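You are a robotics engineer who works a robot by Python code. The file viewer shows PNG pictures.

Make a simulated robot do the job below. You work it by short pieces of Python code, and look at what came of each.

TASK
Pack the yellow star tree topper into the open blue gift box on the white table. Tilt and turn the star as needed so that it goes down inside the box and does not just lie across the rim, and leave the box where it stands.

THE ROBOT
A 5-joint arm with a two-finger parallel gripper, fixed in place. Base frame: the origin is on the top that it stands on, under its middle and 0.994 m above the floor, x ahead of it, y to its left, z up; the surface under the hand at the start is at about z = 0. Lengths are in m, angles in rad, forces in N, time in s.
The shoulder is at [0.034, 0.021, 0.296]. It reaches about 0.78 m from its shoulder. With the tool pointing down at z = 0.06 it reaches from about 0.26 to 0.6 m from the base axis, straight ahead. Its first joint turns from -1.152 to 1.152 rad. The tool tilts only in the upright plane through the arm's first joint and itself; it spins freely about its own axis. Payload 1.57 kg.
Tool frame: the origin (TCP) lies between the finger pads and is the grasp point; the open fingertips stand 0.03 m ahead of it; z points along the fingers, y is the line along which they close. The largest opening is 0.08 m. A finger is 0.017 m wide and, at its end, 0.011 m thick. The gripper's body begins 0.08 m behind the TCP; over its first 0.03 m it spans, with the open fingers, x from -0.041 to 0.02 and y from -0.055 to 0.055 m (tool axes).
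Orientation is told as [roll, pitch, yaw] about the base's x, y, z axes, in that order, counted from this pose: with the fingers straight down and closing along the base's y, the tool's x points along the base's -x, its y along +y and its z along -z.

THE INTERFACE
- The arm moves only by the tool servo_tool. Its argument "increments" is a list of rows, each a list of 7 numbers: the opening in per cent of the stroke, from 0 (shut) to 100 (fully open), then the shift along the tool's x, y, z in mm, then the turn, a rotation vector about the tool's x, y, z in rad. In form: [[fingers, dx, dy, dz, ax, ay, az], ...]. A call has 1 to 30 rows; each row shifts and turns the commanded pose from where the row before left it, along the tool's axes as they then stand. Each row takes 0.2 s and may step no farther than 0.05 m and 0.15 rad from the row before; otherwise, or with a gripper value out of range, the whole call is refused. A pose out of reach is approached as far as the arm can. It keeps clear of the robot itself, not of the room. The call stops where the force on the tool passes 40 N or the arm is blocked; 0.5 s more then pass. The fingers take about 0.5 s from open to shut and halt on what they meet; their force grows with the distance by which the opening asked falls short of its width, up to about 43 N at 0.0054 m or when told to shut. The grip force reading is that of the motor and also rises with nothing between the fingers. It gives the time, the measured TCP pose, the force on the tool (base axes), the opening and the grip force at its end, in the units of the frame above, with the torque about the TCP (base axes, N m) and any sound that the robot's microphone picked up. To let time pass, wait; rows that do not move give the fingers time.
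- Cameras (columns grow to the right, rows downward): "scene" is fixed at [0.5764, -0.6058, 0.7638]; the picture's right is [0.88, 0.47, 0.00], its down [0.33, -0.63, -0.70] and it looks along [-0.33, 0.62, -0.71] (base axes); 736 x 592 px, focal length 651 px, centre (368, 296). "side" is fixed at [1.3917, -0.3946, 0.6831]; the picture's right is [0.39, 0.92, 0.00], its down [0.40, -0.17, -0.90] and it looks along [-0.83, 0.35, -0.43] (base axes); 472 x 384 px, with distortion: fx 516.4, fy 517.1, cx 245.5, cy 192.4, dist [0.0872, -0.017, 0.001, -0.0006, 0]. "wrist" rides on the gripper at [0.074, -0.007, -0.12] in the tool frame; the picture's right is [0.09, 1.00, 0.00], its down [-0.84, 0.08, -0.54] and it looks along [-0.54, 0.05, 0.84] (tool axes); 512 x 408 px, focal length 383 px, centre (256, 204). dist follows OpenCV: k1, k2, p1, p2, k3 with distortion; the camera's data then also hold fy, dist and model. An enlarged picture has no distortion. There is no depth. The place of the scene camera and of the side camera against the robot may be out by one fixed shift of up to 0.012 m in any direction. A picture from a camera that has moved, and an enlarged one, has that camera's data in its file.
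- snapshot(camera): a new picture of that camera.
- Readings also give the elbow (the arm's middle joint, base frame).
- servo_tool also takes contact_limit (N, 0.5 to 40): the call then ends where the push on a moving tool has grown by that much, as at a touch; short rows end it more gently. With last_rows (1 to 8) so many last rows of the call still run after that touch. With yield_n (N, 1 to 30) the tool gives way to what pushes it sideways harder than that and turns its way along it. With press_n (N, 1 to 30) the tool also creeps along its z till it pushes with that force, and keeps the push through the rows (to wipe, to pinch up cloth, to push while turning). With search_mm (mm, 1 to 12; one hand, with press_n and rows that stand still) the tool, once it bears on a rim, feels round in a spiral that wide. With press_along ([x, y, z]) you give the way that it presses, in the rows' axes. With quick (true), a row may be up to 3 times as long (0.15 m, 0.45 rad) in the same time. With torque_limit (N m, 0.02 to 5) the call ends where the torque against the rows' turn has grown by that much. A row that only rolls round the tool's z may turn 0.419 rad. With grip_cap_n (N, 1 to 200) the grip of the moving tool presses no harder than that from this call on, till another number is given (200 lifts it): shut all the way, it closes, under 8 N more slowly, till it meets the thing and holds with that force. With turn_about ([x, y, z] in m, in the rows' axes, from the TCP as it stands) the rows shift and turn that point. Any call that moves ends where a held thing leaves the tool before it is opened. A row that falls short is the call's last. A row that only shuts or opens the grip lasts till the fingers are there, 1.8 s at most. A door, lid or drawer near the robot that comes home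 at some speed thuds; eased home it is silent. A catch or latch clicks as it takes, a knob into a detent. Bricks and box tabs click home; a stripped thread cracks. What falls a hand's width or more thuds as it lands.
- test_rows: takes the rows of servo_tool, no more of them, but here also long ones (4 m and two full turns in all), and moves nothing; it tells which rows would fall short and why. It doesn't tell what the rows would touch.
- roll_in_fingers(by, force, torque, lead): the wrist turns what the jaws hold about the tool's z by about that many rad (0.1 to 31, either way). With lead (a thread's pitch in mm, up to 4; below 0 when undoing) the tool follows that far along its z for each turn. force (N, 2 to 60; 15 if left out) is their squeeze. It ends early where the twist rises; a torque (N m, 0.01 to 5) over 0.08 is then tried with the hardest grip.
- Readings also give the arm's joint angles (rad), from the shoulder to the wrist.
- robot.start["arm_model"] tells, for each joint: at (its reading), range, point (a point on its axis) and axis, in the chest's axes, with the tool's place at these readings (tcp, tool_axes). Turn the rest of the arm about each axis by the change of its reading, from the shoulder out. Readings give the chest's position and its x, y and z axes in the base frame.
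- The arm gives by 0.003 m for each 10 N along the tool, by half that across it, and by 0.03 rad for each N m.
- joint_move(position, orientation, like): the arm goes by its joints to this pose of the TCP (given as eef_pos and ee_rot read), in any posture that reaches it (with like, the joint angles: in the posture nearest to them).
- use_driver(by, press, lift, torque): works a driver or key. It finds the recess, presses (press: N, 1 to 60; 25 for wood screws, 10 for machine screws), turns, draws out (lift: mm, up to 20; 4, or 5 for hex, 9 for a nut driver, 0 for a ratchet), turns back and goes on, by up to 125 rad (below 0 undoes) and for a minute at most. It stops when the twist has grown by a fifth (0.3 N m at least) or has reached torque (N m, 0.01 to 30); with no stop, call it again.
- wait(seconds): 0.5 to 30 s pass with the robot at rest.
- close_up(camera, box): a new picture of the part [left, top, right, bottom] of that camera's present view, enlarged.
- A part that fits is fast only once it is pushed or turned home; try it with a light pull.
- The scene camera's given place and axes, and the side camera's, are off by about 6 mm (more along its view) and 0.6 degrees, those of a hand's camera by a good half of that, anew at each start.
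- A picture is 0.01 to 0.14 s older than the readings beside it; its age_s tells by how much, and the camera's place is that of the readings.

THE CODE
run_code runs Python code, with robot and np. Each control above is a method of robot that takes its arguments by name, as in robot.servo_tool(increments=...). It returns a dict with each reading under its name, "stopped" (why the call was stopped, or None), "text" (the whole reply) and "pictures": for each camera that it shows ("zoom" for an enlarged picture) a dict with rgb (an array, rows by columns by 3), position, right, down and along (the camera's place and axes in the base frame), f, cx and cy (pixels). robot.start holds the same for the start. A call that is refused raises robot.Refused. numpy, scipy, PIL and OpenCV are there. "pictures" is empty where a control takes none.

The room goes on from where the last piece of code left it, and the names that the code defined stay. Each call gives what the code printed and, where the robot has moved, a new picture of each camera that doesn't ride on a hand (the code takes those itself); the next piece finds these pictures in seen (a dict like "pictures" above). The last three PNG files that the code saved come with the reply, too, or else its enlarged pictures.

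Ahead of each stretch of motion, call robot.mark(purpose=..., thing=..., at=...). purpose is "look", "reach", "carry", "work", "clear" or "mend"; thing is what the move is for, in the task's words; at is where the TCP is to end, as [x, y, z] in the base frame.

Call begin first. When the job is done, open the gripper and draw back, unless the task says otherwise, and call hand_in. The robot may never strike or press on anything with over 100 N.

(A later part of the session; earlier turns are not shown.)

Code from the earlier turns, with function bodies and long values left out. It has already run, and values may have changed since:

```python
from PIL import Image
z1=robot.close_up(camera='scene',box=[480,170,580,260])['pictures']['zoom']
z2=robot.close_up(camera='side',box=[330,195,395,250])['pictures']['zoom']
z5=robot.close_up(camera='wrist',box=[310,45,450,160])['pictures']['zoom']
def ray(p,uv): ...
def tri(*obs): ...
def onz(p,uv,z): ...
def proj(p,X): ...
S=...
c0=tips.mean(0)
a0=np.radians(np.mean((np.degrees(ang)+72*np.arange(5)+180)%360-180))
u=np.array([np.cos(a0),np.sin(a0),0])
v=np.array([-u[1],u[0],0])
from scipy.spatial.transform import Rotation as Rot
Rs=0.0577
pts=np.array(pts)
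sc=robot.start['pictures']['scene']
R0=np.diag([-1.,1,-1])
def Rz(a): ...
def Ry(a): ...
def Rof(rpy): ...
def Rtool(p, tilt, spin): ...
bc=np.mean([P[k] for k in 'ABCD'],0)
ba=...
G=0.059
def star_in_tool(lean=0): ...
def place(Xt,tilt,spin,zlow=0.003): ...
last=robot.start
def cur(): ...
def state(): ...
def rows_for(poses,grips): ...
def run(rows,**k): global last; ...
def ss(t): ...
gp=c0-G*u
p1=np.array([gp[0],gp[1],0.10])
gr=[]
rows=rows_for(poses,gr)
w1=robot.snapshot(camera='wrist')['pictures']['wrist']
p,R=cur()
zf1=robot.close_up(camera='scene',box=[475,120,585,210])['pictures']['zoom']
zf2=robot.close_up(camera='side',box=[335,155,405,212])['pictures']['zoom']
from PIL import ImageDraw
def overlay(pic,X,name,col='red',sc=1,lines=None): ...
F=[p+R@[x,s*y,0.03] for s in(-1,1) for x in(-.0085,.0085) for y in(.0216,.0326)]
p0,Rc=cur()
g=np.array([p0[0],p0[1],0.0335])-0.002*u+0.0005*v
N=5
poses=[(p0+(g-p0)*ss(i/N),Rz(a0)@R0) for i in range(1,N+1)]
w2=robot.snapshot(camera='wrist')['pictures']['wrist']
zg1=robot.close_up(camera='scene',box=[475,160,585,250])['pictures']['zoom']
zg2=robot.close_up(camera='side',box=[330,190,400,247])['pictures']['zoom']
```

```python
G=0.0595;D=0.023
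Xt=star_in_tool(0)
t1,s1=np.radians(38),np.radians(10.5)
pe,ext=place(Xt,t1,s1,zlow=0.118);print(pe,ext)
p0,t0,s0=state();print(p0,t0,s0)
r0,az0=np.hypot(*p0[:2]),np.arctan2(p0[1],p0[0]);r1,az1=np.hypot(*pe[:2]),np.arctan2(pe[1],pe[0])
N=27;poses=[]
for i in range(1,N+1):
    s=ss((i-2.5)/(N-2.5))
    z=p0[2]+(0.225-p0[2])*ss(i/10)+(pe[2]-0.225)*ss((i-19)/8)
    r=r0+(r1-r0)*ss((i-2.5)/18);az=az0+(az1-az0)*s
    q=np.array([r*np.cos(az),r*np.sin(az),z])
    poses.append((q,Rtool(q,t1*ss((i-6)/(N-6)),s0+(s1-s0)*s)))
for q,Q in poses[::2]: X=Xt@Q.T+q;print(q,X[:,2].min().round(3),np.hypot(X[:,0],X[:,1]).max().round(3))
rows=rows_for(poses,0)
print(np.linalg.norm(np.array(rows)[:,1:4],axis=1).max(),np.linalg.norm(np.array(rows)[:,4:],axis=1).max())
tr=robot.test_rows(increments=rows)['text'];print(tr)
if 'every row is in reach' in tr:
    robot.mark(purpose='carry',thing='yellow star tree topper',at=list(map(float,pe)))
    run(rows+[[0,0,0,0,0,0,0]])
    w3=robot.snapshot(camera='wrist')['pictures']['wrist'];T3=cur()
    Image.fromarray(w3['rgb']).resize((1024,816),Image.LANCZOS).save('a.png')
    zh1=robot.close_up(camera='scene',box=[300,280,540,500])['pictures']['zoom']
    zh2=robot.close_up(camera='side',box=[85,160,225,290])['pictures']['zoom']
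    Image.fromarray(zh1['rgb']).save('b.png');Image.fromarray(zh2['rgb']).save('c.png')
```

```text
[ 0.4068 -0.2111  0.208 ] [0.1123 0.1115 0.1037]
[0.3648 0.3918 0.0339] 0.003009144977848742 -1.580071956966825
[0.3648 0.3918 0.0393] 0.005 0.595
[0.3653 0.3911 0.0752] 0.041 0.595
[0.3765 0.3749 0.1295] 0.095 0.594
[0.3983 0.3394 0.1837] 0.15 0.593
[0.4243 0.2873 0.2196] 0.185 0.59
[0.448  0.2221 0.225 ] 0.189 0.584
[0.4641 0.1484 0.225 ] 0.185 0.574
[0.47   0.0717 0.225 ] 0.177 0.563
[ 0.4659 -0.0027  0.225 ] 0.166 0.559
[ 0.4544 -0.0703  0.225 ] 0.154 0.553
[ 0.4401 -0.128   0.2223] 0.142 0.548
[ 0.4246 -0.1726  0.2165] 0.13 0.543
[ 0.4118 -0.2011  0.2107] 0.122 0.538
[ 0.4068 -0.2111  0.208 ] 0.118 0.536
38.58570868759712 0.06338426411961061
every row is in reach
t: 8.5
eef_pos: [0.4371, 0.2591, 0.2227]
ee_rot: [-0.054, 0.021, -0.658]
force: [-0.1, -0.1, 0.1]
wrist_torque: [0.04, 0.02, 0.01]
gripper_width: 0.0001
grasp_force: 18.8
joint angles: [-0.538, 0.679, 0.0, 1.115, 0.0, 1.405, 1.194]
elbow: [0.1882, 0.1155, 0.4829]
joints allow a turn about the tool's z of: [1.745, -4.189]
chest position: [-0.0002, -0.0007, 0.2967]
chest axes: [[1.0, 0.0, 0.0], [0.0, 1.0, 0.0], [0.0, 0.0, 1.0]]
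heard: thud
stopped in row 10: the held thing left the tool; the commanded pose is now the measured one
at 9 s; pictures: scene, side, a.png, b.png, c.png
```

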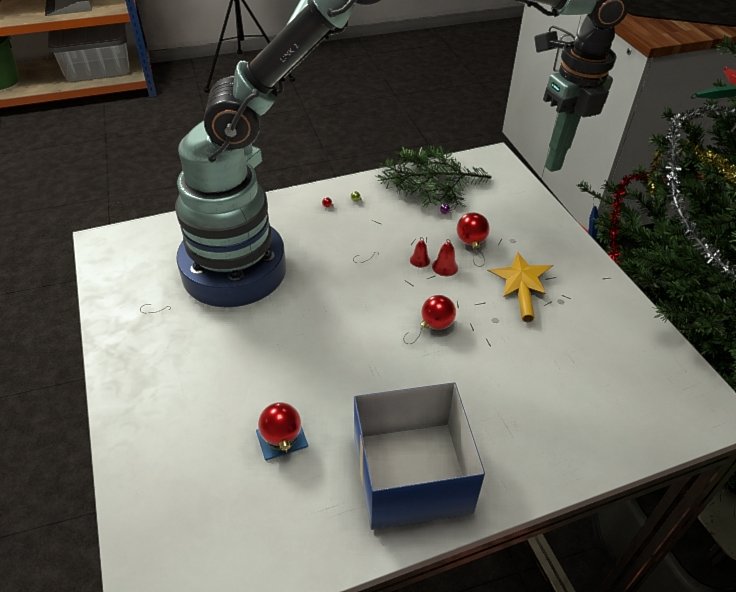

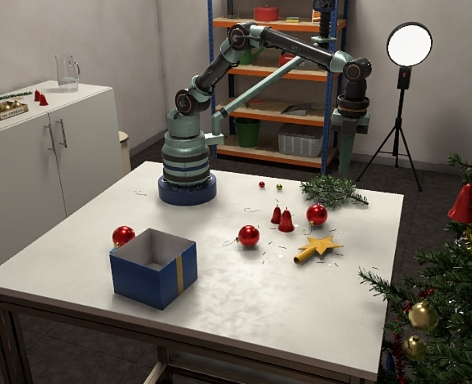

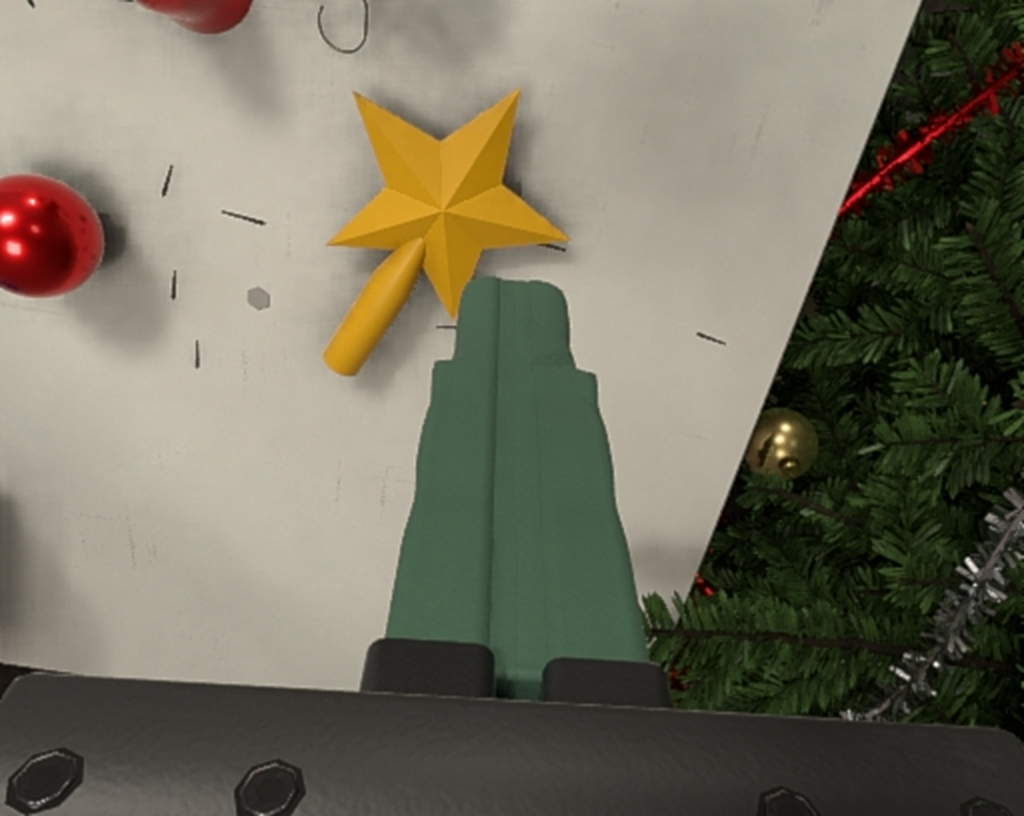

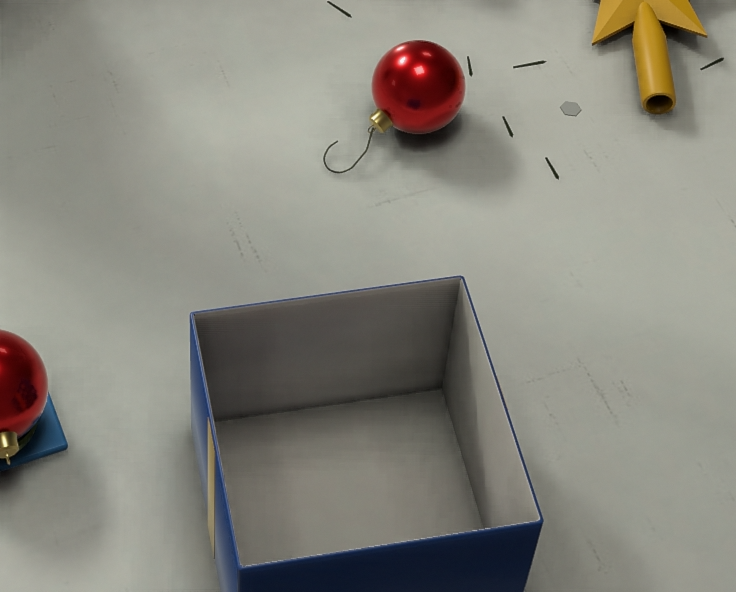

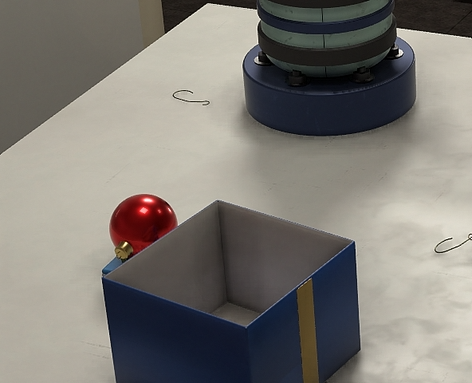

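```python
y1=robot.close_up(camera='scene',box=[470,240,580,330])['pictures']['zoom']
y2=robot.close_up(camera='side',box=[285,222,355,278])['pictures']['zoom']
y3=robot.close_up(camera='wrist',box=[130,35,320,195])['pictures']['zoom']
for n,p in (('a',y1),('b',y2),('c',y3)):
    im=Image.fromarray(p['rgb'])
    if n!='a': im=im.resize((im.width*2,im.height*2),Image.LANCZOS)
    im.save(n+'.png')
from scipy import ndimage as ndi
def reds(im):
    im=im.astype(int);m=(im[...,0]>2*im[...,1]+20)&(im[...,0]>2*im[...,2]+20);m[:180]=0;m[:,500:]=0
    l,n=ndi.label(m);return [np.round(ndi.center_of_mass(l==i),1) for i in range(1,n+1) if (l==i).sum()>30]
print(reds(sc['rgb']));print(reds(seen['scene']['rgb']))
```

```text
[array([202.4, 326.7]), array([228.4, 472.6]), array([255.4, 420. ]), array([261. , 445.2]), array([312.1, 438.4]), array([423.2, 279. ])]
[array([202.4, 326.7]), array([228.4, 472.5]), array([255.4, 420. ]), array([261. , 445.2]), array([312.1, 438.4]), array([423.2, 279. ])]
at 9 s; pictures: a.png, b.png, c.png
```

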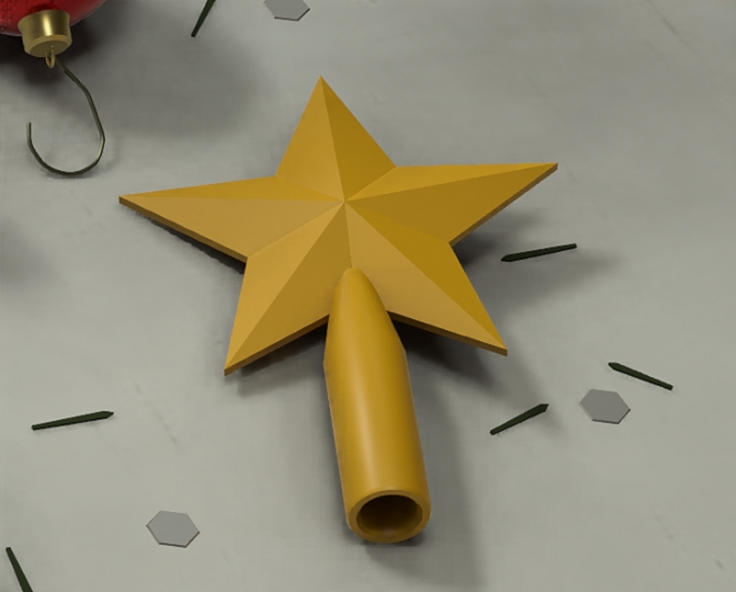

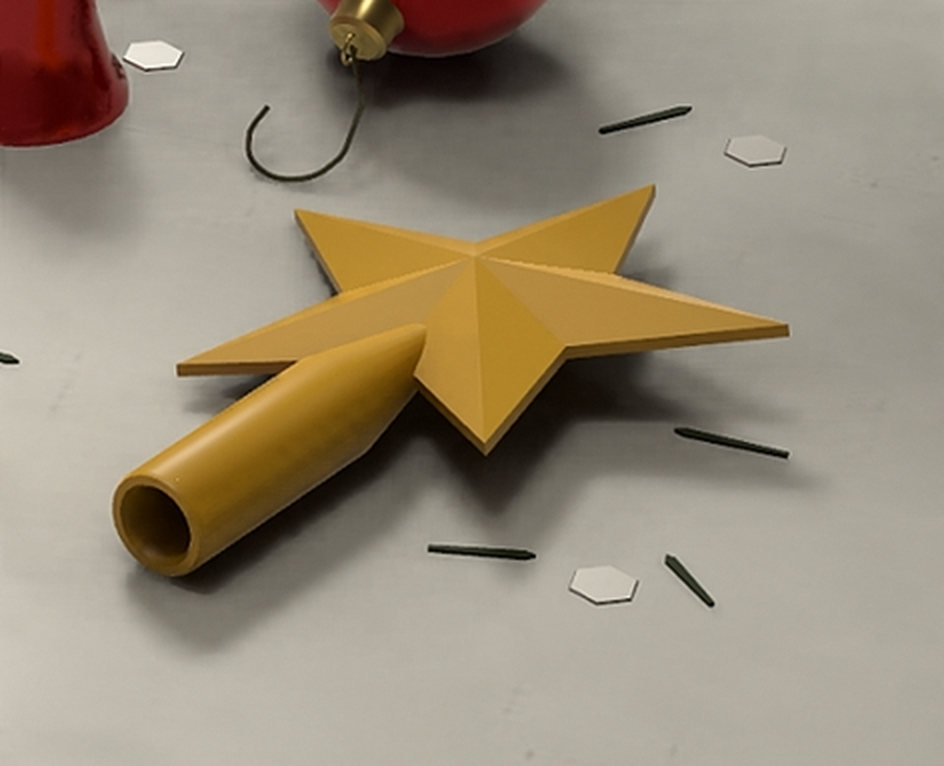

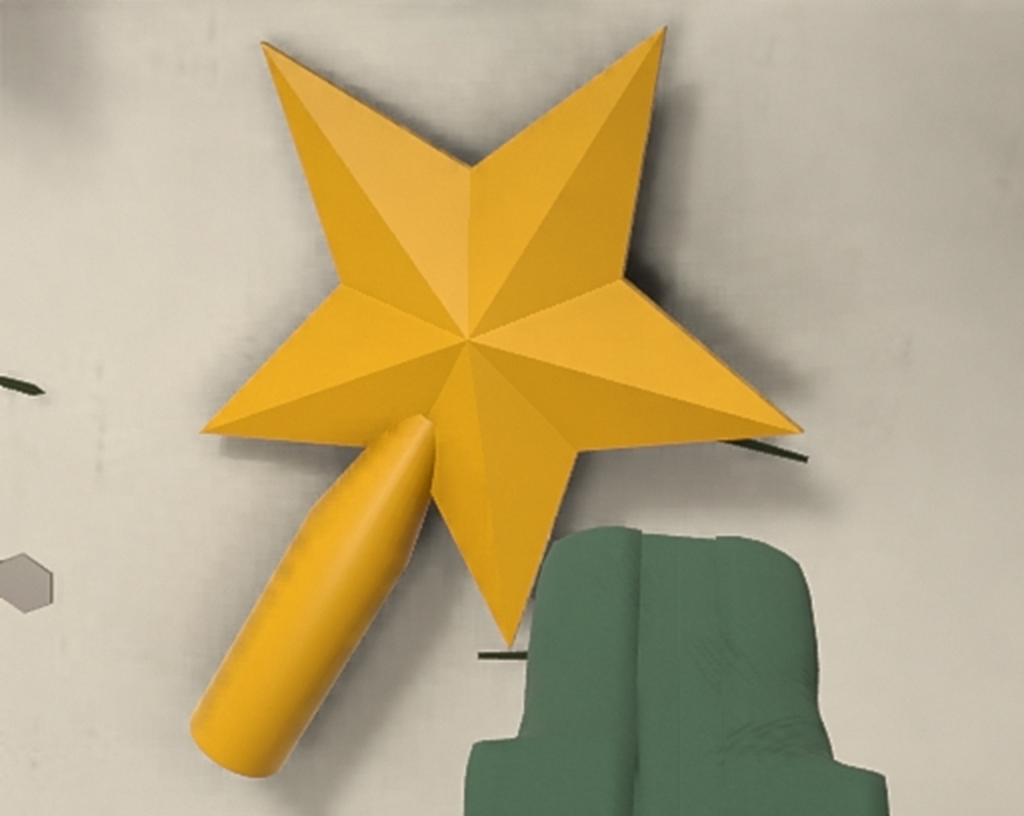

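```python
S2={'top':((321,76),(654,184),(665,28)),
'a1':((119,197),(295,209),(262,43)),
'l1':((225,370),(177,365),(201,433)),
'l2':((507,350),(485,444),(510,651)),
'a2':((557,163),(789,324),(802,433)),
'apex':((344,202),(475,255),(468,340)),
'n1':((247,257),None,(341,284)),'n2':((449,242),(566,346),(577,452)),'n3':((276,176),None,(471,169)),'n4':((395,166),None,(623,279))}
Q={}
for k,(a,b,c) in S2.items():
    obs=[(y1,a),(y3,np.array(c)/2)]+([(y2,np.array(b)/2)] if b else [])
    Q[k],e=tri(*obs);print(k,Q[k],e, tri(obs[0],obs[2])[0] if b else '')
def kabsch(A,Bm):
    a,b=A.mean(0),Bm.mean(0);r,_=Rot.align_vectors(Bm-b,A-a);M=r.as_matrix();return M,b-M@a
M5=np.array([[Rs*np.cos(np.radians(72*k)),Rs*np.sin(np.radians(72*k)),0.001] for k in range(5)])
T5=np.array([Q[k] for k in('top','a1','l1','l2','a2')])
Ms,cs=kabsch(M5,T5);print(Ms,cs,Rot.from_matrix(Ms).as_euler('xyz',degrees=True))
for k in Q: print(k,(Q[k]-cs)@Ms)
print(np.degrees(np.arctan2(cs[1],cs[0])),np.hypot(*cs[:2]))
```

```text
top [0.4126 0.2603 0.0124] [0.0007 0.0007 0.0011] [0.4135 0.2587 0.0137]
a1 [0.38   0.2013 0.003 ] [0.0007 0.0005 0.0011] [0.3805 0.2003 0.0038]
l1 [0.4262 0.1511 0.0062] [0.0007 0.0006 0.0011] [0.4264 0.1504 0.0069]
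l2 [0.4874 0.1792 0.0177] [0.0003 0.0006 0.0006] [0.4872 0.1787 0.0179]
a2 [0.4786 0.2471 0.0212] [0.0004 0.0005 0.0006] [0.4791 0.246  0.0219]
apex [0.4354 0.2072 0.0213] [0.0003 0.0005 0.0008] [0.4359 0.2061 0.0222]
n1 [0.4181 0.1907 0.0084] [0.0001 0.0001] 
n2 [0.4625 0.2107 0.0164] [0.0004 0.0005 0.0008] [0.463  0.2098 0.0171]
n3 [0.4145 0.2215 0.0096] [0.0003 0.0003] 
n4 [0.4418 0.2341 0.0144] [0.0002 0.0002] 
[[-0.4209 -0.8949 -0.1485]
 [ 0.9071 -0.4146 -0.0729]
 [ 0.0037 -0.1654  0.9862]] [0.4371 0.2079 0.0111] [ -9.5216  -0.21   114.8929]
top [ 0.0579 -0.0001  0.0011]
a1 [0.018  0.0552 0.001 ]
l1 [-0.0469  0.0341  0.001 ]
l2 [-0.0472 -0.0341  0.0011]
a2 [ 0.0181 -0.0551  0.0009]
apex [0.0001 0.0001 0.0104]
n1 [-0.0076  0.0246  0.0015]
n2 [-0.0081 -0.0248  0.0012]
n3 [0.0218 0.0148 0.0009]
n4 [ 0.0219 -0.0156  0.0007]
25.432111464677217 0.4840191073223123
at 9 s; pictures: none, as the robot has not moved
```

```python
cl=cs-0.0104*Ms[:,2];cl[2]=0.0104
ya=np.arctan2(Ms[1,0],Ms[0,0]);u=np.array([np.cos(ya),np.sin(ya),0]);v=np.array([-u[1],u[0],0])
yaw=ya-np.pi
pa=cl+0.011*u;pa[2]=0.060
p0,t0,s0=state();s1=yaw-np.arctan2(pa[1],pa[0])
N=9;poses=[]
for i in range(1,N+1):
    s=ss(i/N);mid=np.array([pa[0],pa[1],0.16]);q=(1-s)**2*p0+2*s*(1-s)*mid+s*s*pa
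    poses.append((q,Rtool(q,t0*(1-s),s0+(s1-s0)*s)))
robot.mark(purpose='mend',thing='yellow star tree topper',at=[float(pa[0]),float(pa[1]),0.046])
run(rows_for(poses,88),grip_cap_n=200)
cmd=poses[-1]
def rows_for(poses,grips):
    p,R=cmd;rows=[]
    grips=np.broadcast_to(grips,len(poses))
    for (q,Q),g in zip(poses,grips):
        rows.append([float(g),*map(float,R.T@(q-p)*1000),*map(float,Rot.from_matrix(R.T@Q).as_rotvec())]);p,R=q,Q
    return rows
def go(poses,grips,**k):
    global cmd
    run(rows_for(poses,grips),**k)
    cmd=cur() if last['stopped'] else poses[-1]
    print('cmd',cmd[0])
def look(b1,b2,b3=None):
    a=robot.close_up(camera='scene',box=b1)['pictures']['zoom'];b=robot.close_up(camera='side',box=b2)['pictures']['zoom']
    c=robot.snapshot(camera='wrist')['pictures']['wrist'] if b3 is None else robot.close_up(camera='wrist',box=b3)['pictures']['zoom']
    for n,p in (('a',a),('b',b),('c',c)):
        im=Image.fromarray(p['rgb'])
        if n!='a': im=im.resize((im.width*2,im.height*2),Image.LANCZOS)
        im.save(n+'.png')
    return a,b,c
if not last['stopped']:
    go([(np.array([pa[0],pa[1],z]),cmd[1]) for z in(0.055,0.051,0.048,0.046)],88,contact_limit=3)
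L1=look([470,240,580,330],[285,218,355,274])
```

```text
t: 10.9
eef_pos: [0.4346, 0.218, 0.0594]
ee_rot: [0.002, -0.002, -1.137]
force: [0.2, -0.2, -0.3]
wrist_torque: [0.02, -0.01, 0.0]
gripper_width: 0.0703
grasp_force: 0.0
joint angles: [-0.466, 0.81, 0.0, 1.482, 0.0, 0.85, 1.602]
elbow: [0.2146, 0.1109, 0.458]
joints allow a turn about the tool's z of: [1.396, -4.538]
chest position: [-0.0002, -0.0007, 0.2967]
chest axes: [[1.0, 0.0, 0.0], [0.0, 1.0, 0.0], [0.0, 0.0, 1.0]]
t: 12.2
eef_pos: [0.4327, 0.2189, 0.0472]
ee_rot: [0.002, -0.002, -1.137]
force: [0.0, -1.0, 0.3]
wrist_torque: [0.05, 0.04, -0.02]
gripper_width: 0.0703
grasp_force: 0.1
joint angles: [-0.468, 0.838, 0.0, 1.482, 0.0, 0.822, 1.604]
elbow: [0.2207, 0.1108, 0.4493]
joints allow a turn about the tool's z of: [1.396, -4.538]
chest position: [-0.0002, -0.0007, 0.2967]
chest axes: [[1.0, 0.0, 0.0], [0.0, 1.0, 0.0], [0.0, 0.0, 1.0]]
cmd [0.434  0.2186 0.046 ]
at 12 s; pictures: scene, side, a.png, b.png, c.png
```

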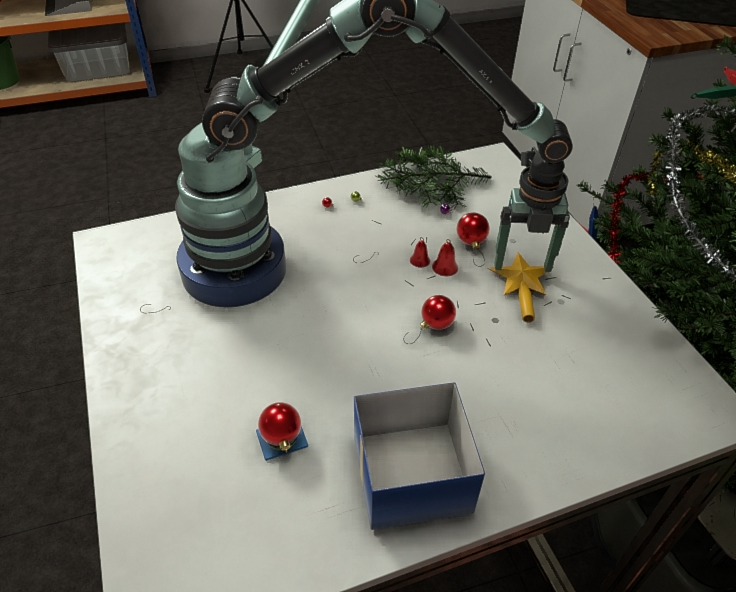

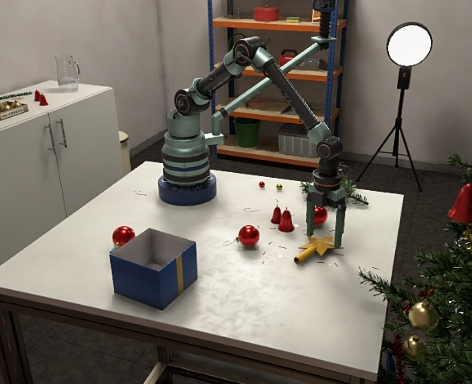

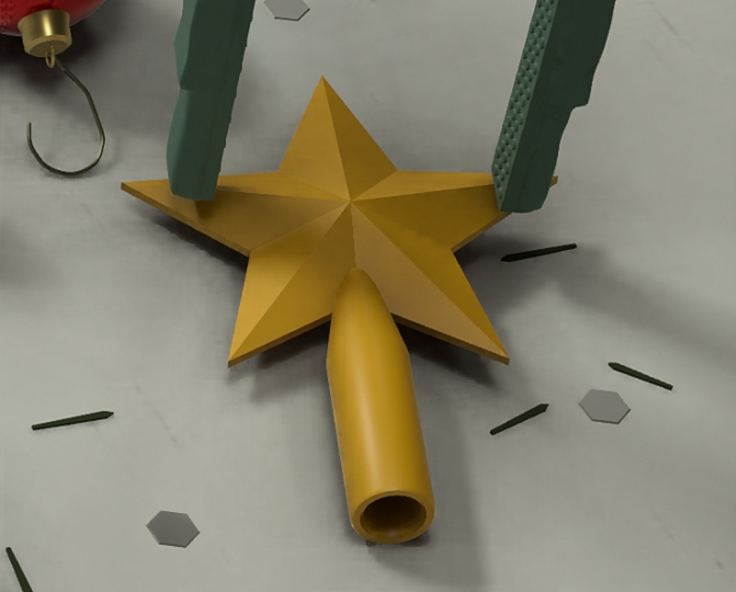

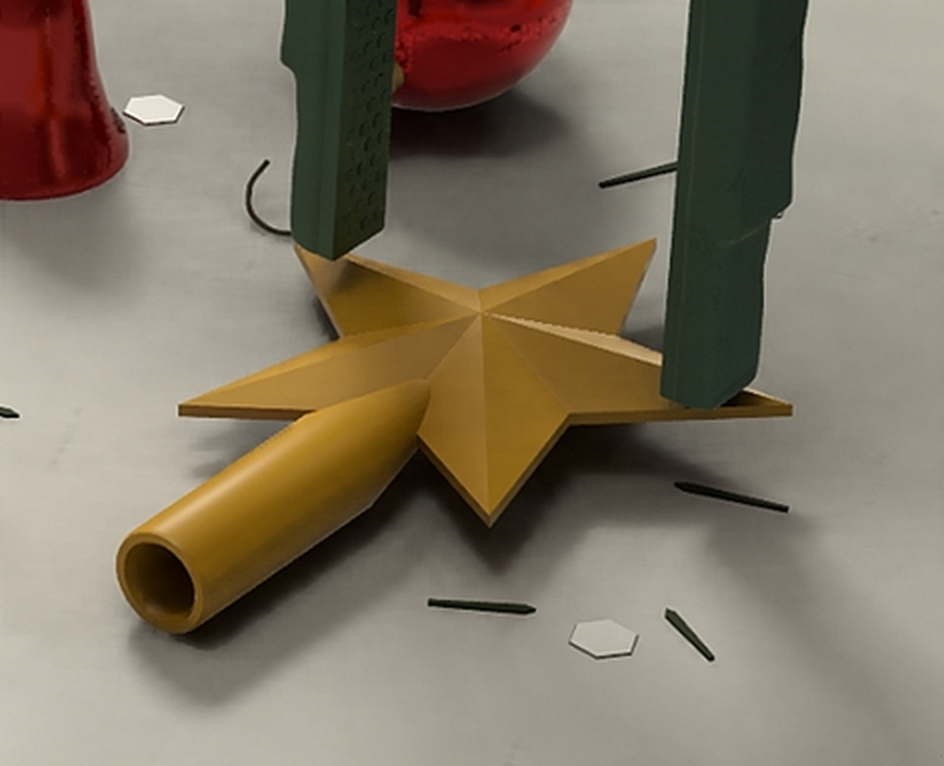

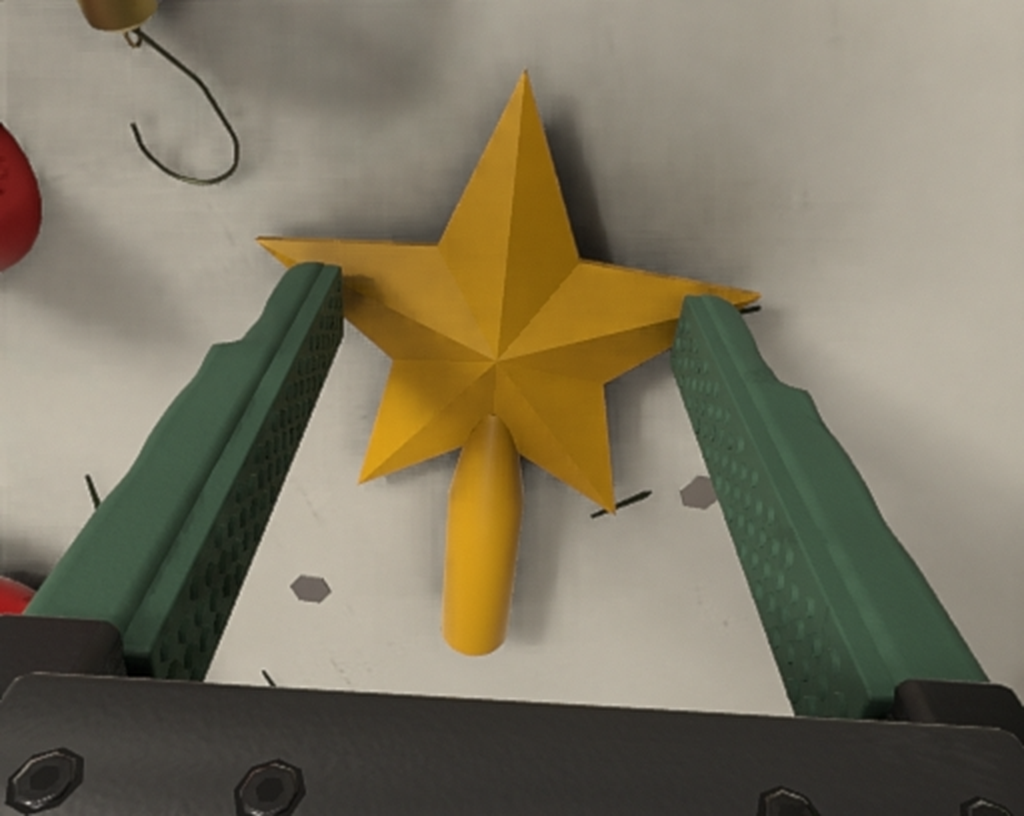

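```python
from scipy.optimize import least_squares
Rs=0.058
MP={k:np.array([Rs*np.cos(np.radians(72*i)),Rs*np.sin(np.radians(72*i)),0.001]) for i,k in enumerate(('top','a1','l1','l2','a2'))}
MP['apex']=np.array([0,0,0.0104])
for k,a in(('n1',108),('n2',-108),('n3',36),('n4',-36)): MP[k]=np.array([0.0261*np.cos(np.radians(a)),0.0261*np.sin(np.radians(a)),0.001])
def fit(obs,M,c):
    def res(x):
        Rm=Rot.from_rotvec(x[:3]).as_matrix()@M;out=[]
        for pic,sc_,d in obs:
            for k,uv in d.items():
                X=c+x[3:]+Rm@MP[k];dep=(X-pic['position'])@pic['along']
                out+=list((proj(pic,X)-np.array(uv)/sc_)/pic['f']*dep*1000)
        return np.array(out)
    r=least_squares(res,np.zeros(6));Rm=Rot.from_rotvec(r.x[:3]).as_matrix()@M
    print('rpy',Rot.from_matrix(Rm).as_euler('xyz',degrees=True),'c',c+r.x[3:],'rms mm',np.sqrt(np.mean(r.fun**2)).round(2))
    return Rm,c+r.x[3:]
o1=(L1[0],1,{'top':(322,75),'a1':(121,184),'l1':(228,362),'l2':(509,359),'a2':(558,178),'apex':(350,203)})
o2=(L1[1],2,{'top':(656,237),'l1':(179,405),'l2':(490,516),'a2':(792,404),'apex':(483,312)})
o3=(L1[2],2,{'top':(526,70),'a1':(256,239),'l1':(359,484),'l2':(615,514),'a2':(761,296),'apex':(496,361),'n1':(391,358),'n2':(604,382),'n3':(438,245),'n4':(579,261)})
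fit([o1,o2],Ms,cs);fit([o3],Ms,cs);M3,c3=fit([o1,o2,o3],Ms,cs)
print((cur()[0]-c3)@u,(cur()[0]-c3)@v)
```

```text
rpy [ -3.9275  -0.5153 115.0097] c [0.4379 0.2073 0.0118] rms mm 0.32
rpy [ -4.4118   0.061  115.1413] c [0.4366 0.2093 0.0101] rms mm 0.2
rpy [ -4.131   -0.4716 114.9714] c [0.4368 0.209  0.0102] rms mm 0.56
0.010700376368594715 -0.0004388600741552519
at 12 s; pictures: none, as the robot has not moved
```

```python
pc,Rc=cmd
def at(du,z,dv=0): q=pc+du*u+dv*v;q[2]=z;return (q,Rc)
poses=[at(0,0.0440),at(-0.003,0.0438),at(-0.012,0.0442),at(-0.021,0.0435),at(-0.0243,0.040),at(-0.0243,0.035),at(-0.0243,0.0310)]
robot.mark(purpose='mend',thing='yellow star tree topper',at=list(map(float,poses[-1][0])))
go(poses,88,contact_limit=4)
L2=look([470,240,580,330],[285,218,355,274])
```

```text
t: 14.3
eef_pos: [0.4423, 0.1973, 0.0325]
ee_rot: [0.0, -0.002, -1.137]
force: [-0.6, 0.7, -1.5]
wrist_torque: [0.0, 0.0, 0.02]
gripper_width: 0.0703
grasp_force: 0.1
joint angles: [-0.419, 0.876, 0.0, 1.477, 0.0, 0.789, 1.553]
elbow: [0.2308, 0.1049, 0.4403]
joints allow a turn about the tool's z of: [1.396, -4.538]
chest position: [-0.0002, -0.0007, 0.2967]
chest axes: [[1.0, 0.0, 0.0], [0.0, 1.0, 0.0], [0.0, 0.0, 1.0]]
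cmd [0.4443 0.1966 0.031 ]
at 14 s; pictures: scene, side, a.png, b.png, c.png
```

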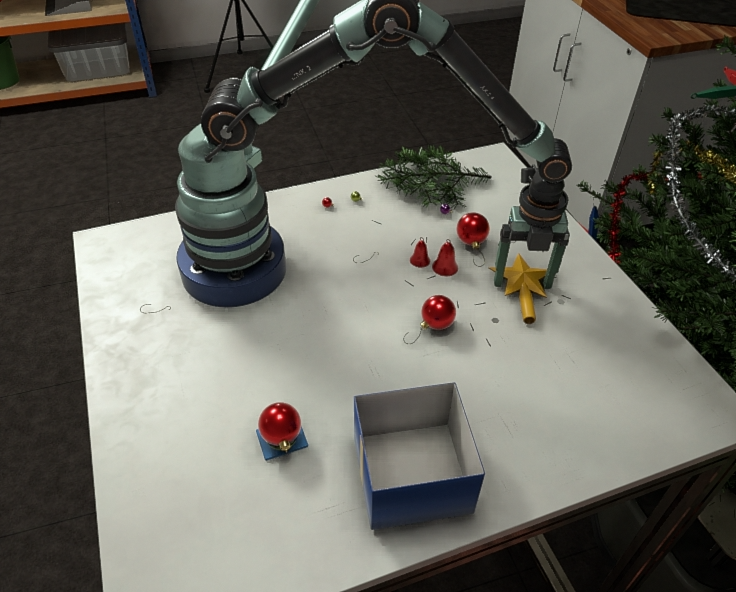

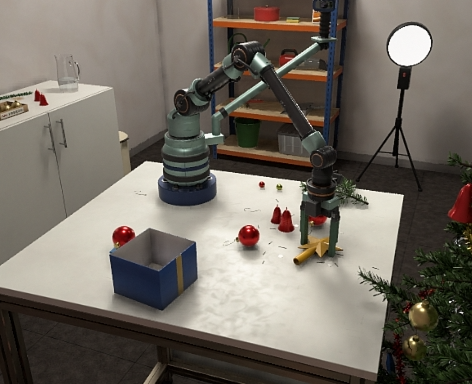

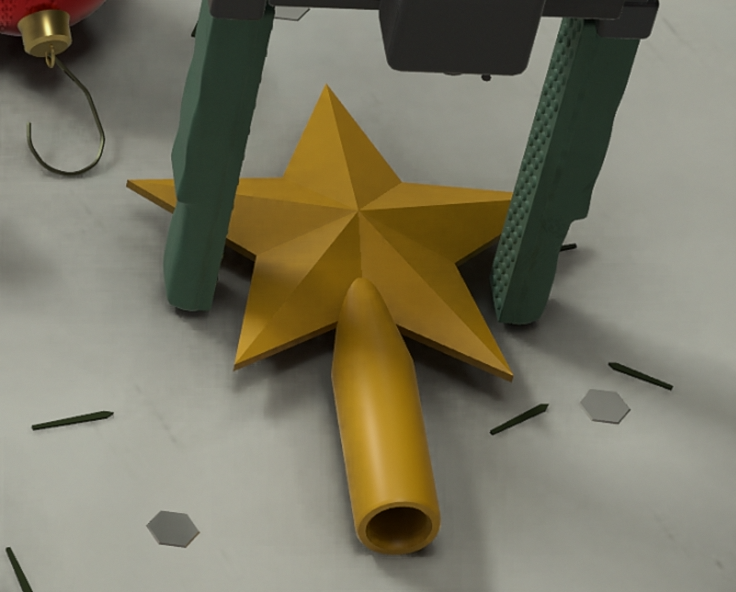

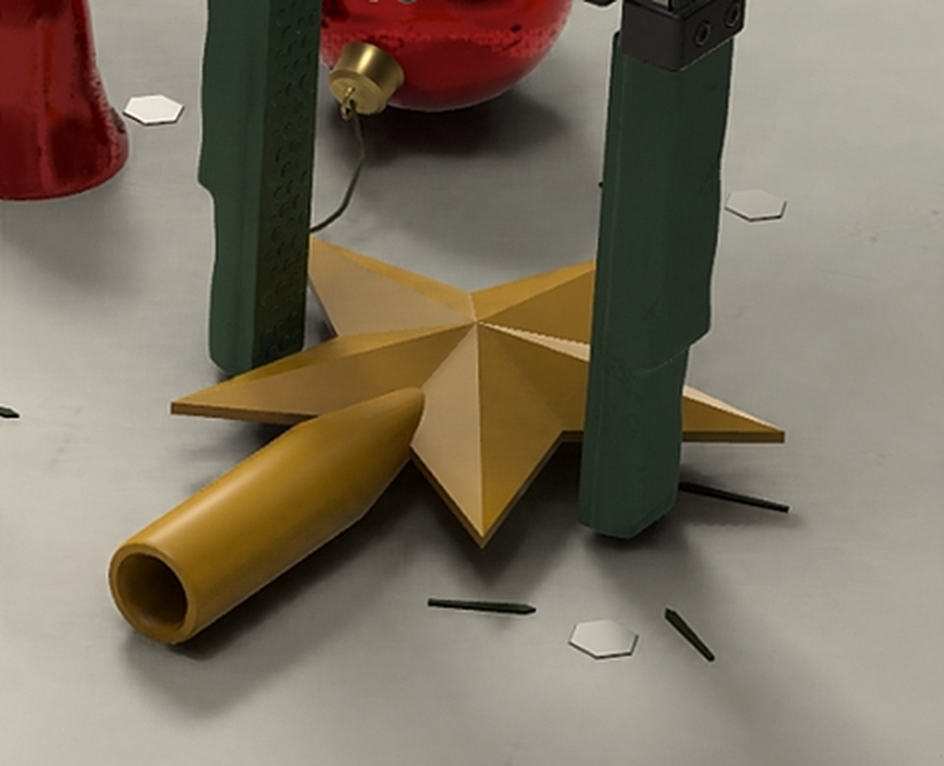

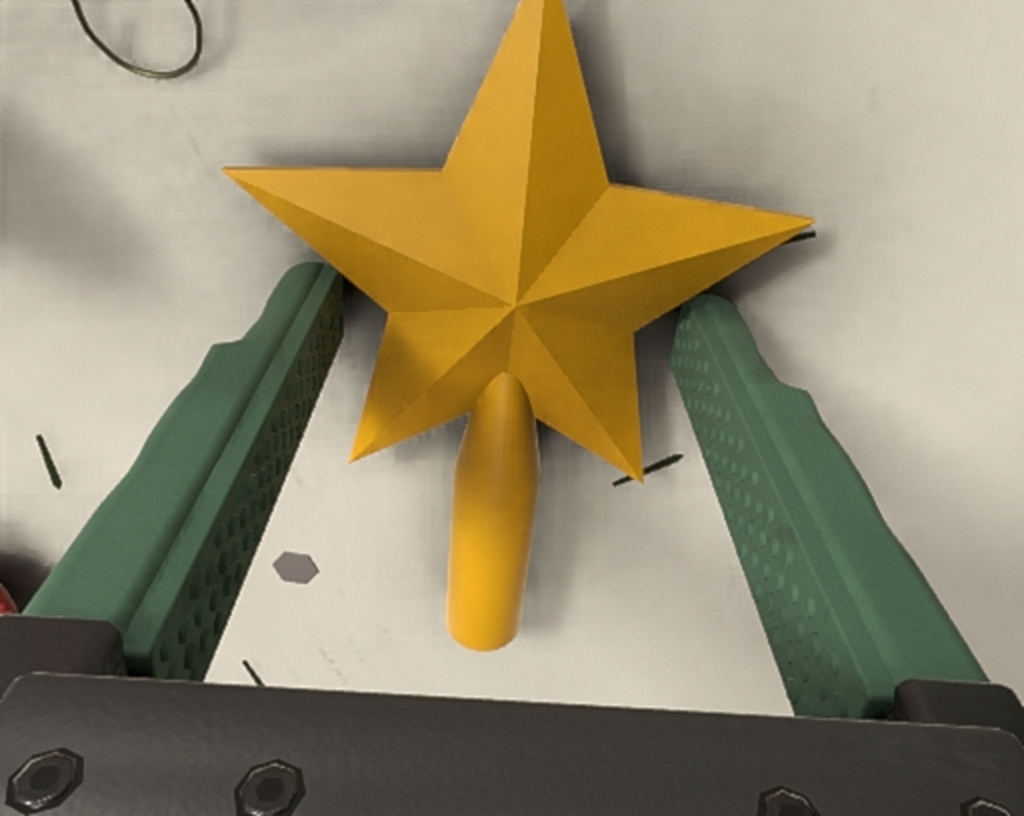

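```python
o1=(L2[0],1,{'top':(327,84),'a1':(126,181),'l1':(234,365),'l2':(513,376),'apex':(358,211)})
o2=(L2[1],2,{'l1':(171,403),'l2':(483,537),'a2':(784,431),'apex':(476,321)})
o3=(L2[2],2,{'a1':(222,170),'l1':(350,462),'l2':(643,483),'a2':(815,221),'apex':(514,305),'n1':(388,312),'n2':(634,333),'n3':(442,170),'n4':(609,185)})
fit([o1,o2],Ms,cs);M4,c4=fit([o3],Ms,cs);fit([o1,o2,o3],Ms,cs)
print((cur()[0]-c4)@u,(cur()[0]-c4)@v)
```

```text
rpy [  0.0777  -0.7674 114.938 ] c [0.44   0.2045 0.012 ] rms mm 0.38
rpy [ -0.5761  -0.0115 115.2853] c [0.438  0.2071 0.0109] rms mm 0.17
rpy [ -0.0882  -0.5053 114.9093] c [0.4386 0.2066 0.0101] rms mm 0.67
-0.010728161750266156 0.00024349122696569337
at 14 s; pictures: none, as the robot has not moved
```

```python
pc,Rc=cmd
robot.mark(purpose='mend',thing='yellow star tree topper',at=list(map(float,at(-0.002,0.0305)[0])))
go([at(-0.002,0.0305)],78)
run([[0,0,0,0,0,0,0],[0,0,0,0,0,0,0]])
wa=robot.snapshot(camera='wrist')['pictures']['wrist']
if last['gripper_width']>0.045:
    pc,Rc=cmd
    robot.mark(purpose='carry',thing='yellow star tree topper',at=list(map(float,at(0,0.052)[0])))
    go([at(0,z) for z in(0.034,0.041,0.048,0.052)],0)
L3=look([470,235,580,325],[285,215,355,271])
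import cv2
def ymask(p):
    im=p['rgb'].astype(float);return (im[...,0]>1.8*im[...,2]+10)&(im[...,1]>1.4*im[...,2])&(im[...,1]>0.5*im[...,0])
def ystat(p):
    l,n=ndi.label(ymask(p));i=1+np.argmax(np.bincount(l.ravel())[1:]);m=l==i;yy,xx=np.nonzero(m)
    return m.sum(),xx.mean().round(2),yy.mean().round(2),xx.min(),xx.max(),yy.max()
print(ystat(wa));print(ystat(L3[2]))
```

```text
t: 15.0
eef_pos: [0.444, 0.1947, 0.0319]
ee_rot: [0.0, -0.002, -1.137]
force: [-0.4, 0.5, 0.3]
wrist_torque: [-0.02, 0.01, 0.02]
gripper_width: 0.0624
grasp_force: 0.1
joint angles: [-0.415, 0.876, 0.0, 1.475, 0.0, 0.789, 1.55]
elbow: [0.2333, 0.1006, 0.4417]
joints allow a turn about the tool's z of: [1.396, -4.538]
chest position: [-0.0002, -0.0007, 0.2967]
chest axes: [[1.0, 0.0, 0.0], [0.0, 1.0, 0.0], [0.0, 0.0, 1.0]]
cmd [0.4451 0.1947 0.0305]
t: 16.2
eef_pos: [0.4444, 0.1949, 0.032]
ee_rot: [0.0, -0.002, -1.137]
force: [1.1, 0.2, 0.2]
mean force: [0.11, -0.22, 0.35]
wrist_torque: [0.04, -0.02, 0.0]
gripper_width: 0.0548
grasp_force: 42.7
joint angles: [-0.415, 0.878, 0.0, 1.473, 0.0, 0.791, 1.55]
elbow: [0.2341, 0.1022, 0.4435]
joints allow a turn about the tool's z of: [1.396, -4.538]
chest position: [-0.0002, -0.0007, 0.2967]
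chest axes: [[1.0, 0.0, 0.0], [0.0, 1.0, 0.0], [0.0, 0.0, 1.0]]
t: 17.3
eef_pos: [0.4447, 0.196, 0.0535]
ee_rot: [0.002, -0.002, -1.137]
force: [0.4, -0.8, -0.7]
wrist_torque: [0.0, -0.03, 0.0]
gripper_width: 0.0548
grasp_force: 43.1
joint angles: [-0.415, 0.826, 0.0, 1.482, 0.0, 0.834, 1.55]
elbow: [0.2264, 0.0995, 0.4513]
joints allow a turn about the tool's z of: [1.396, -4.538]
chest position: [-0.0002, -0.0007, 0.2967]
chest axes: [[1.0, 0.0, 0.0], [0.0, 1.0, 0.0], [0.0, 0.0, 1.0]]
cmd [0.4451 0.1947 0.052 ]
(np.int64(33210), np.float64(256.99), np.float64(140.66), np.int64(112), np.int64(409), np.int64(321))
(np.int64(32961), np.float64(256.67), np.float64(140.73), np.int64(112), np.int64(409), np.int64(321))
at 17 s; pictures: scene, side, a.png, b.png, c.png
```

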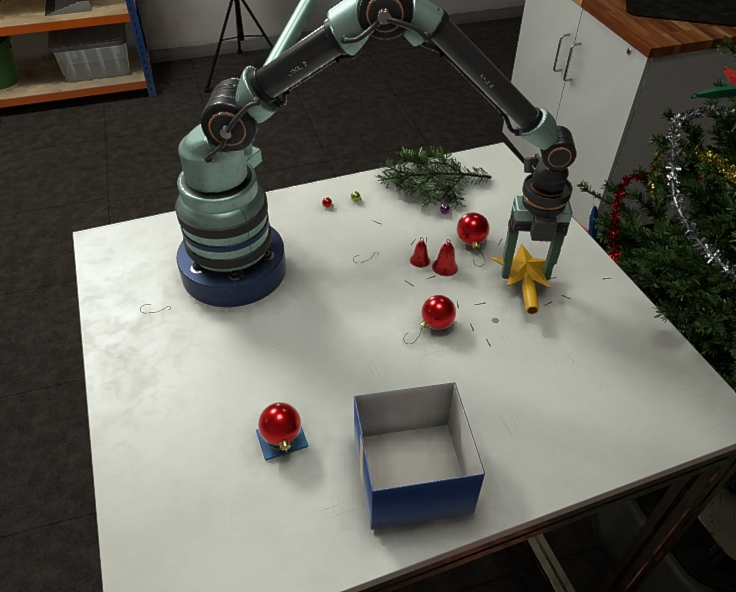

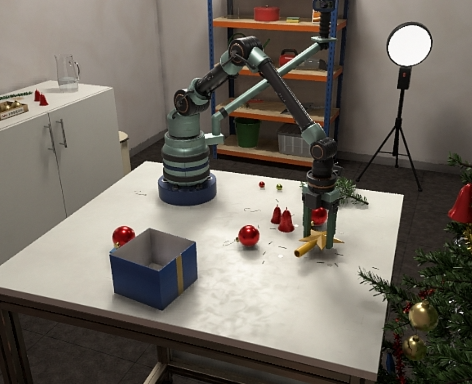

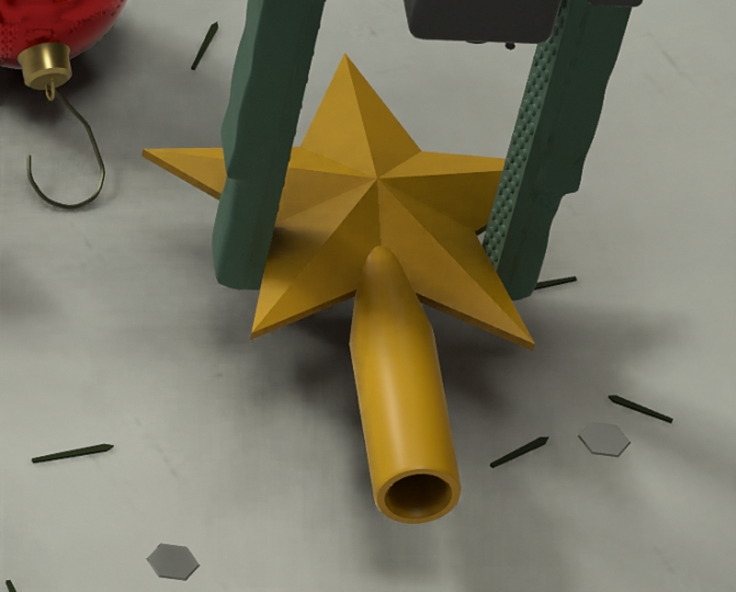

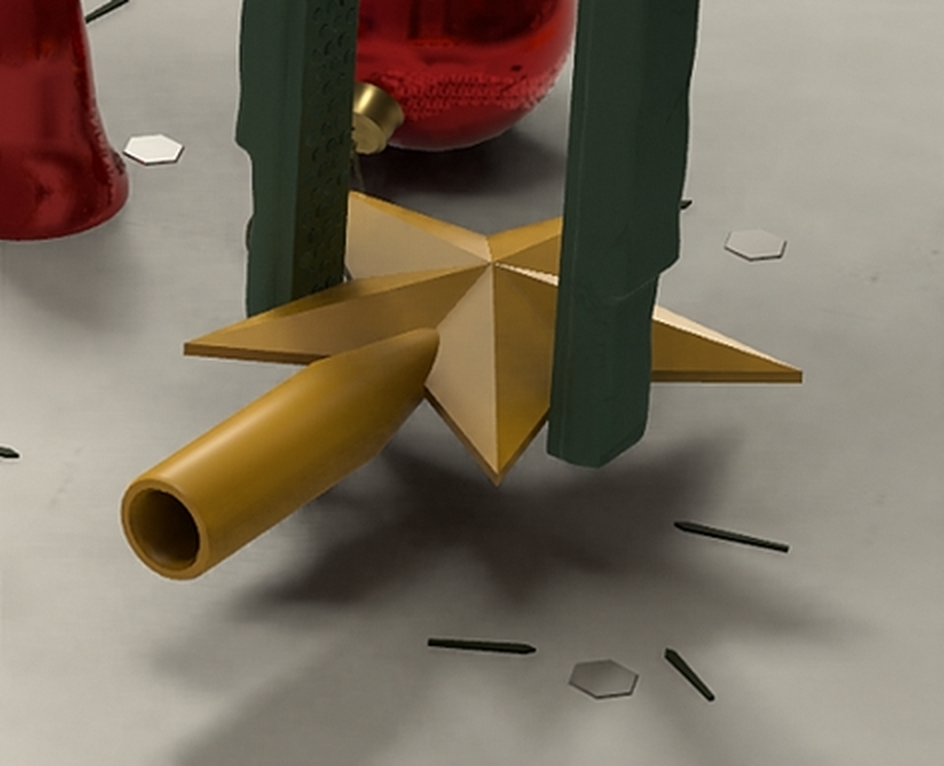

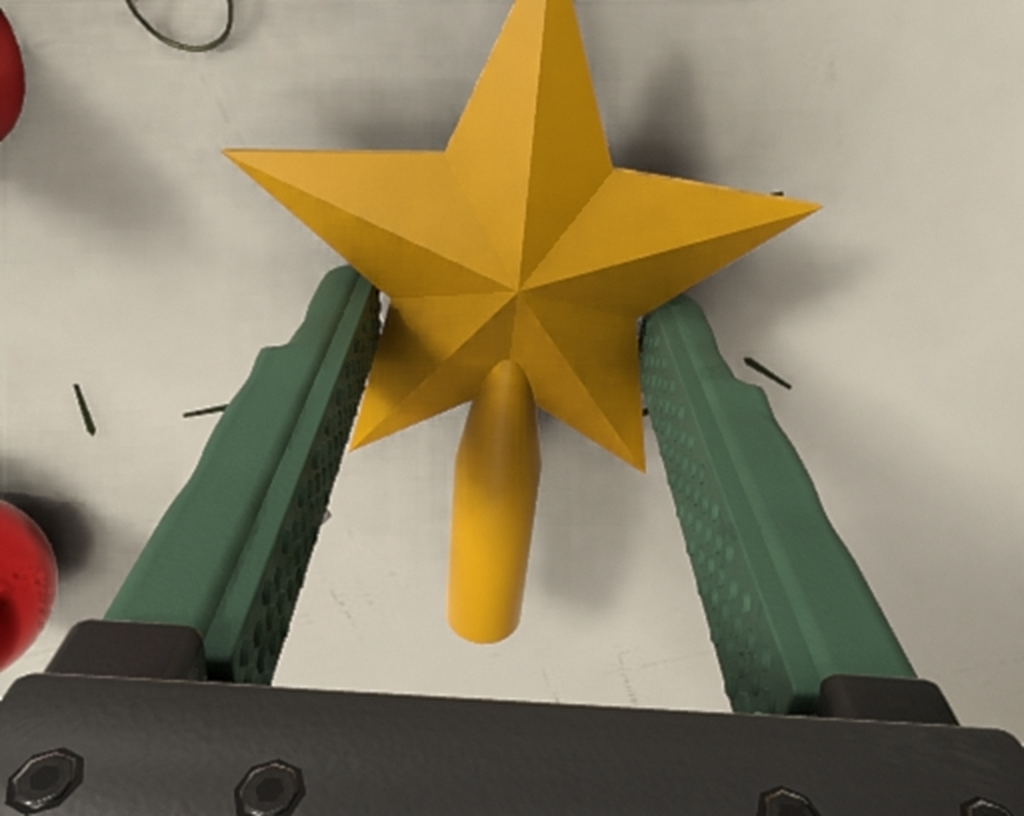

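```python
o3=(L3[2],2,{'a1':(222,152),'l1':(350,451),'l2':(646,474),'a2':(822,207),'apex':(518,290),'n1':(390,297),'n2':(639,319),'n3':(445,152),'n4':(613,168)})
o1=(L3[0],1,{'top':(346,53),'a1':(142,150),'l1':(251,333),'l2':(535,344),'apex':(377,179)})
o2=(L3[1],2,{'l1':(185,343),'l2':(498,476),'a2':(802,371),'apex':(492,262)})
M5_,c5=fit([o3],Ms,cs);fit([o1,o2],Ms,cs)
p,R=cur();Mt=R.T@M5_;ct=R.T@(c5-p);print(Mt,ct)
pts[:10,:2]*=0.058/0.0577
Xt=pts@Mt.T+ct
overlay(L3[2],Xt@R.T+p,'c.png',sc=2)
def fingers(w):
    return np.array([[x,s*(w/2+t),z] for s in(-1,1) for x in(-.0085,.0085) for z,t in[(0.03,.011),(0.02,.012),(0.007,.016),(0,.016),(-.01,.016),(-.02,.015),(-.03,.015),(-.04,.015),(-.06,.014)]])
for tilt in(20,24,27,30,33,36,40):
    best=min((max(place(Xt,np.radians(tilt),np.radians(s))[1][:2]),s) for s in np.arange(0,40,.5))
    q,e=place(Xt,np.radians(tilt),np.radians(best[1]));Rq=Rtool(q,np.radians(tilt),np.radians(best[1]))
    Fb=(fingers(0.066)@Rq.T+q-[bc[0],bc[1],0])@Rz(ba);Fb=Fb[Fb[:,2]<0.103]
    body=np.array([[x,y,-.08] for x in(-.041,.02) for y in(-.055,.055)])@Rq.T+q
    print(tilt,best[1],q,e,'finger clear',(0.063-np.abs(Fb[:,:2]).max()).round(4),'body z',body[:,2].min().round(3))
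```

```text
rpy [ -0.5151   0.1176 115.0083] c [0.4384 0.2098 0.0322] rms mm 0.18
rpy [  0.0174  -0.7591 114.7197] c [0.4407 0.2061 0.0331] rms mm 0.45
[[ 1.     -0.0027  0.    ]
 [-0.0027 -1.     -0.007 ]
 [ 0.      0.007  -1.    ]] [0.0152 0.     0.0213]
20 15.0 [ 0.4358 -0.2065  0.0605] [0.1245 0.1242 0.0628] finger clear 0.0098 body z 0.117
24 13.5 [ 0.4377 -0.206   0.065 ] [0.1223 0.1223 0.0726] finger clear 0.0078 body z 0.117
27 12.5 [ 0.4391 -0.2058  0.0683] [0.1206 0.1205 0.0798] finger clear 0.0063 body z 0.116
30 11.0 [ 0.4406 -0.2052  0.0714] [0.1183 0.1186 0.0869] finger clear 0.0046 body z 0.115
33 10.0 [ 0.4421 -0.205   0.0743] [0.1162 0.1163 0.0937] finger clear 0.0024 body z 0.114
36 9.0 [ 0.4436 -0.2048  0.077 ] [0.1139 0.1138 0.1002] finger clear 0.0001 body z 0.113
40 7.5 [ 0.4457 -0.2044  0.0803] [0.1103 0.1102 0.1086] finger clear -0.0029 body z 0.111
at 17 s; pictures: c.png
```

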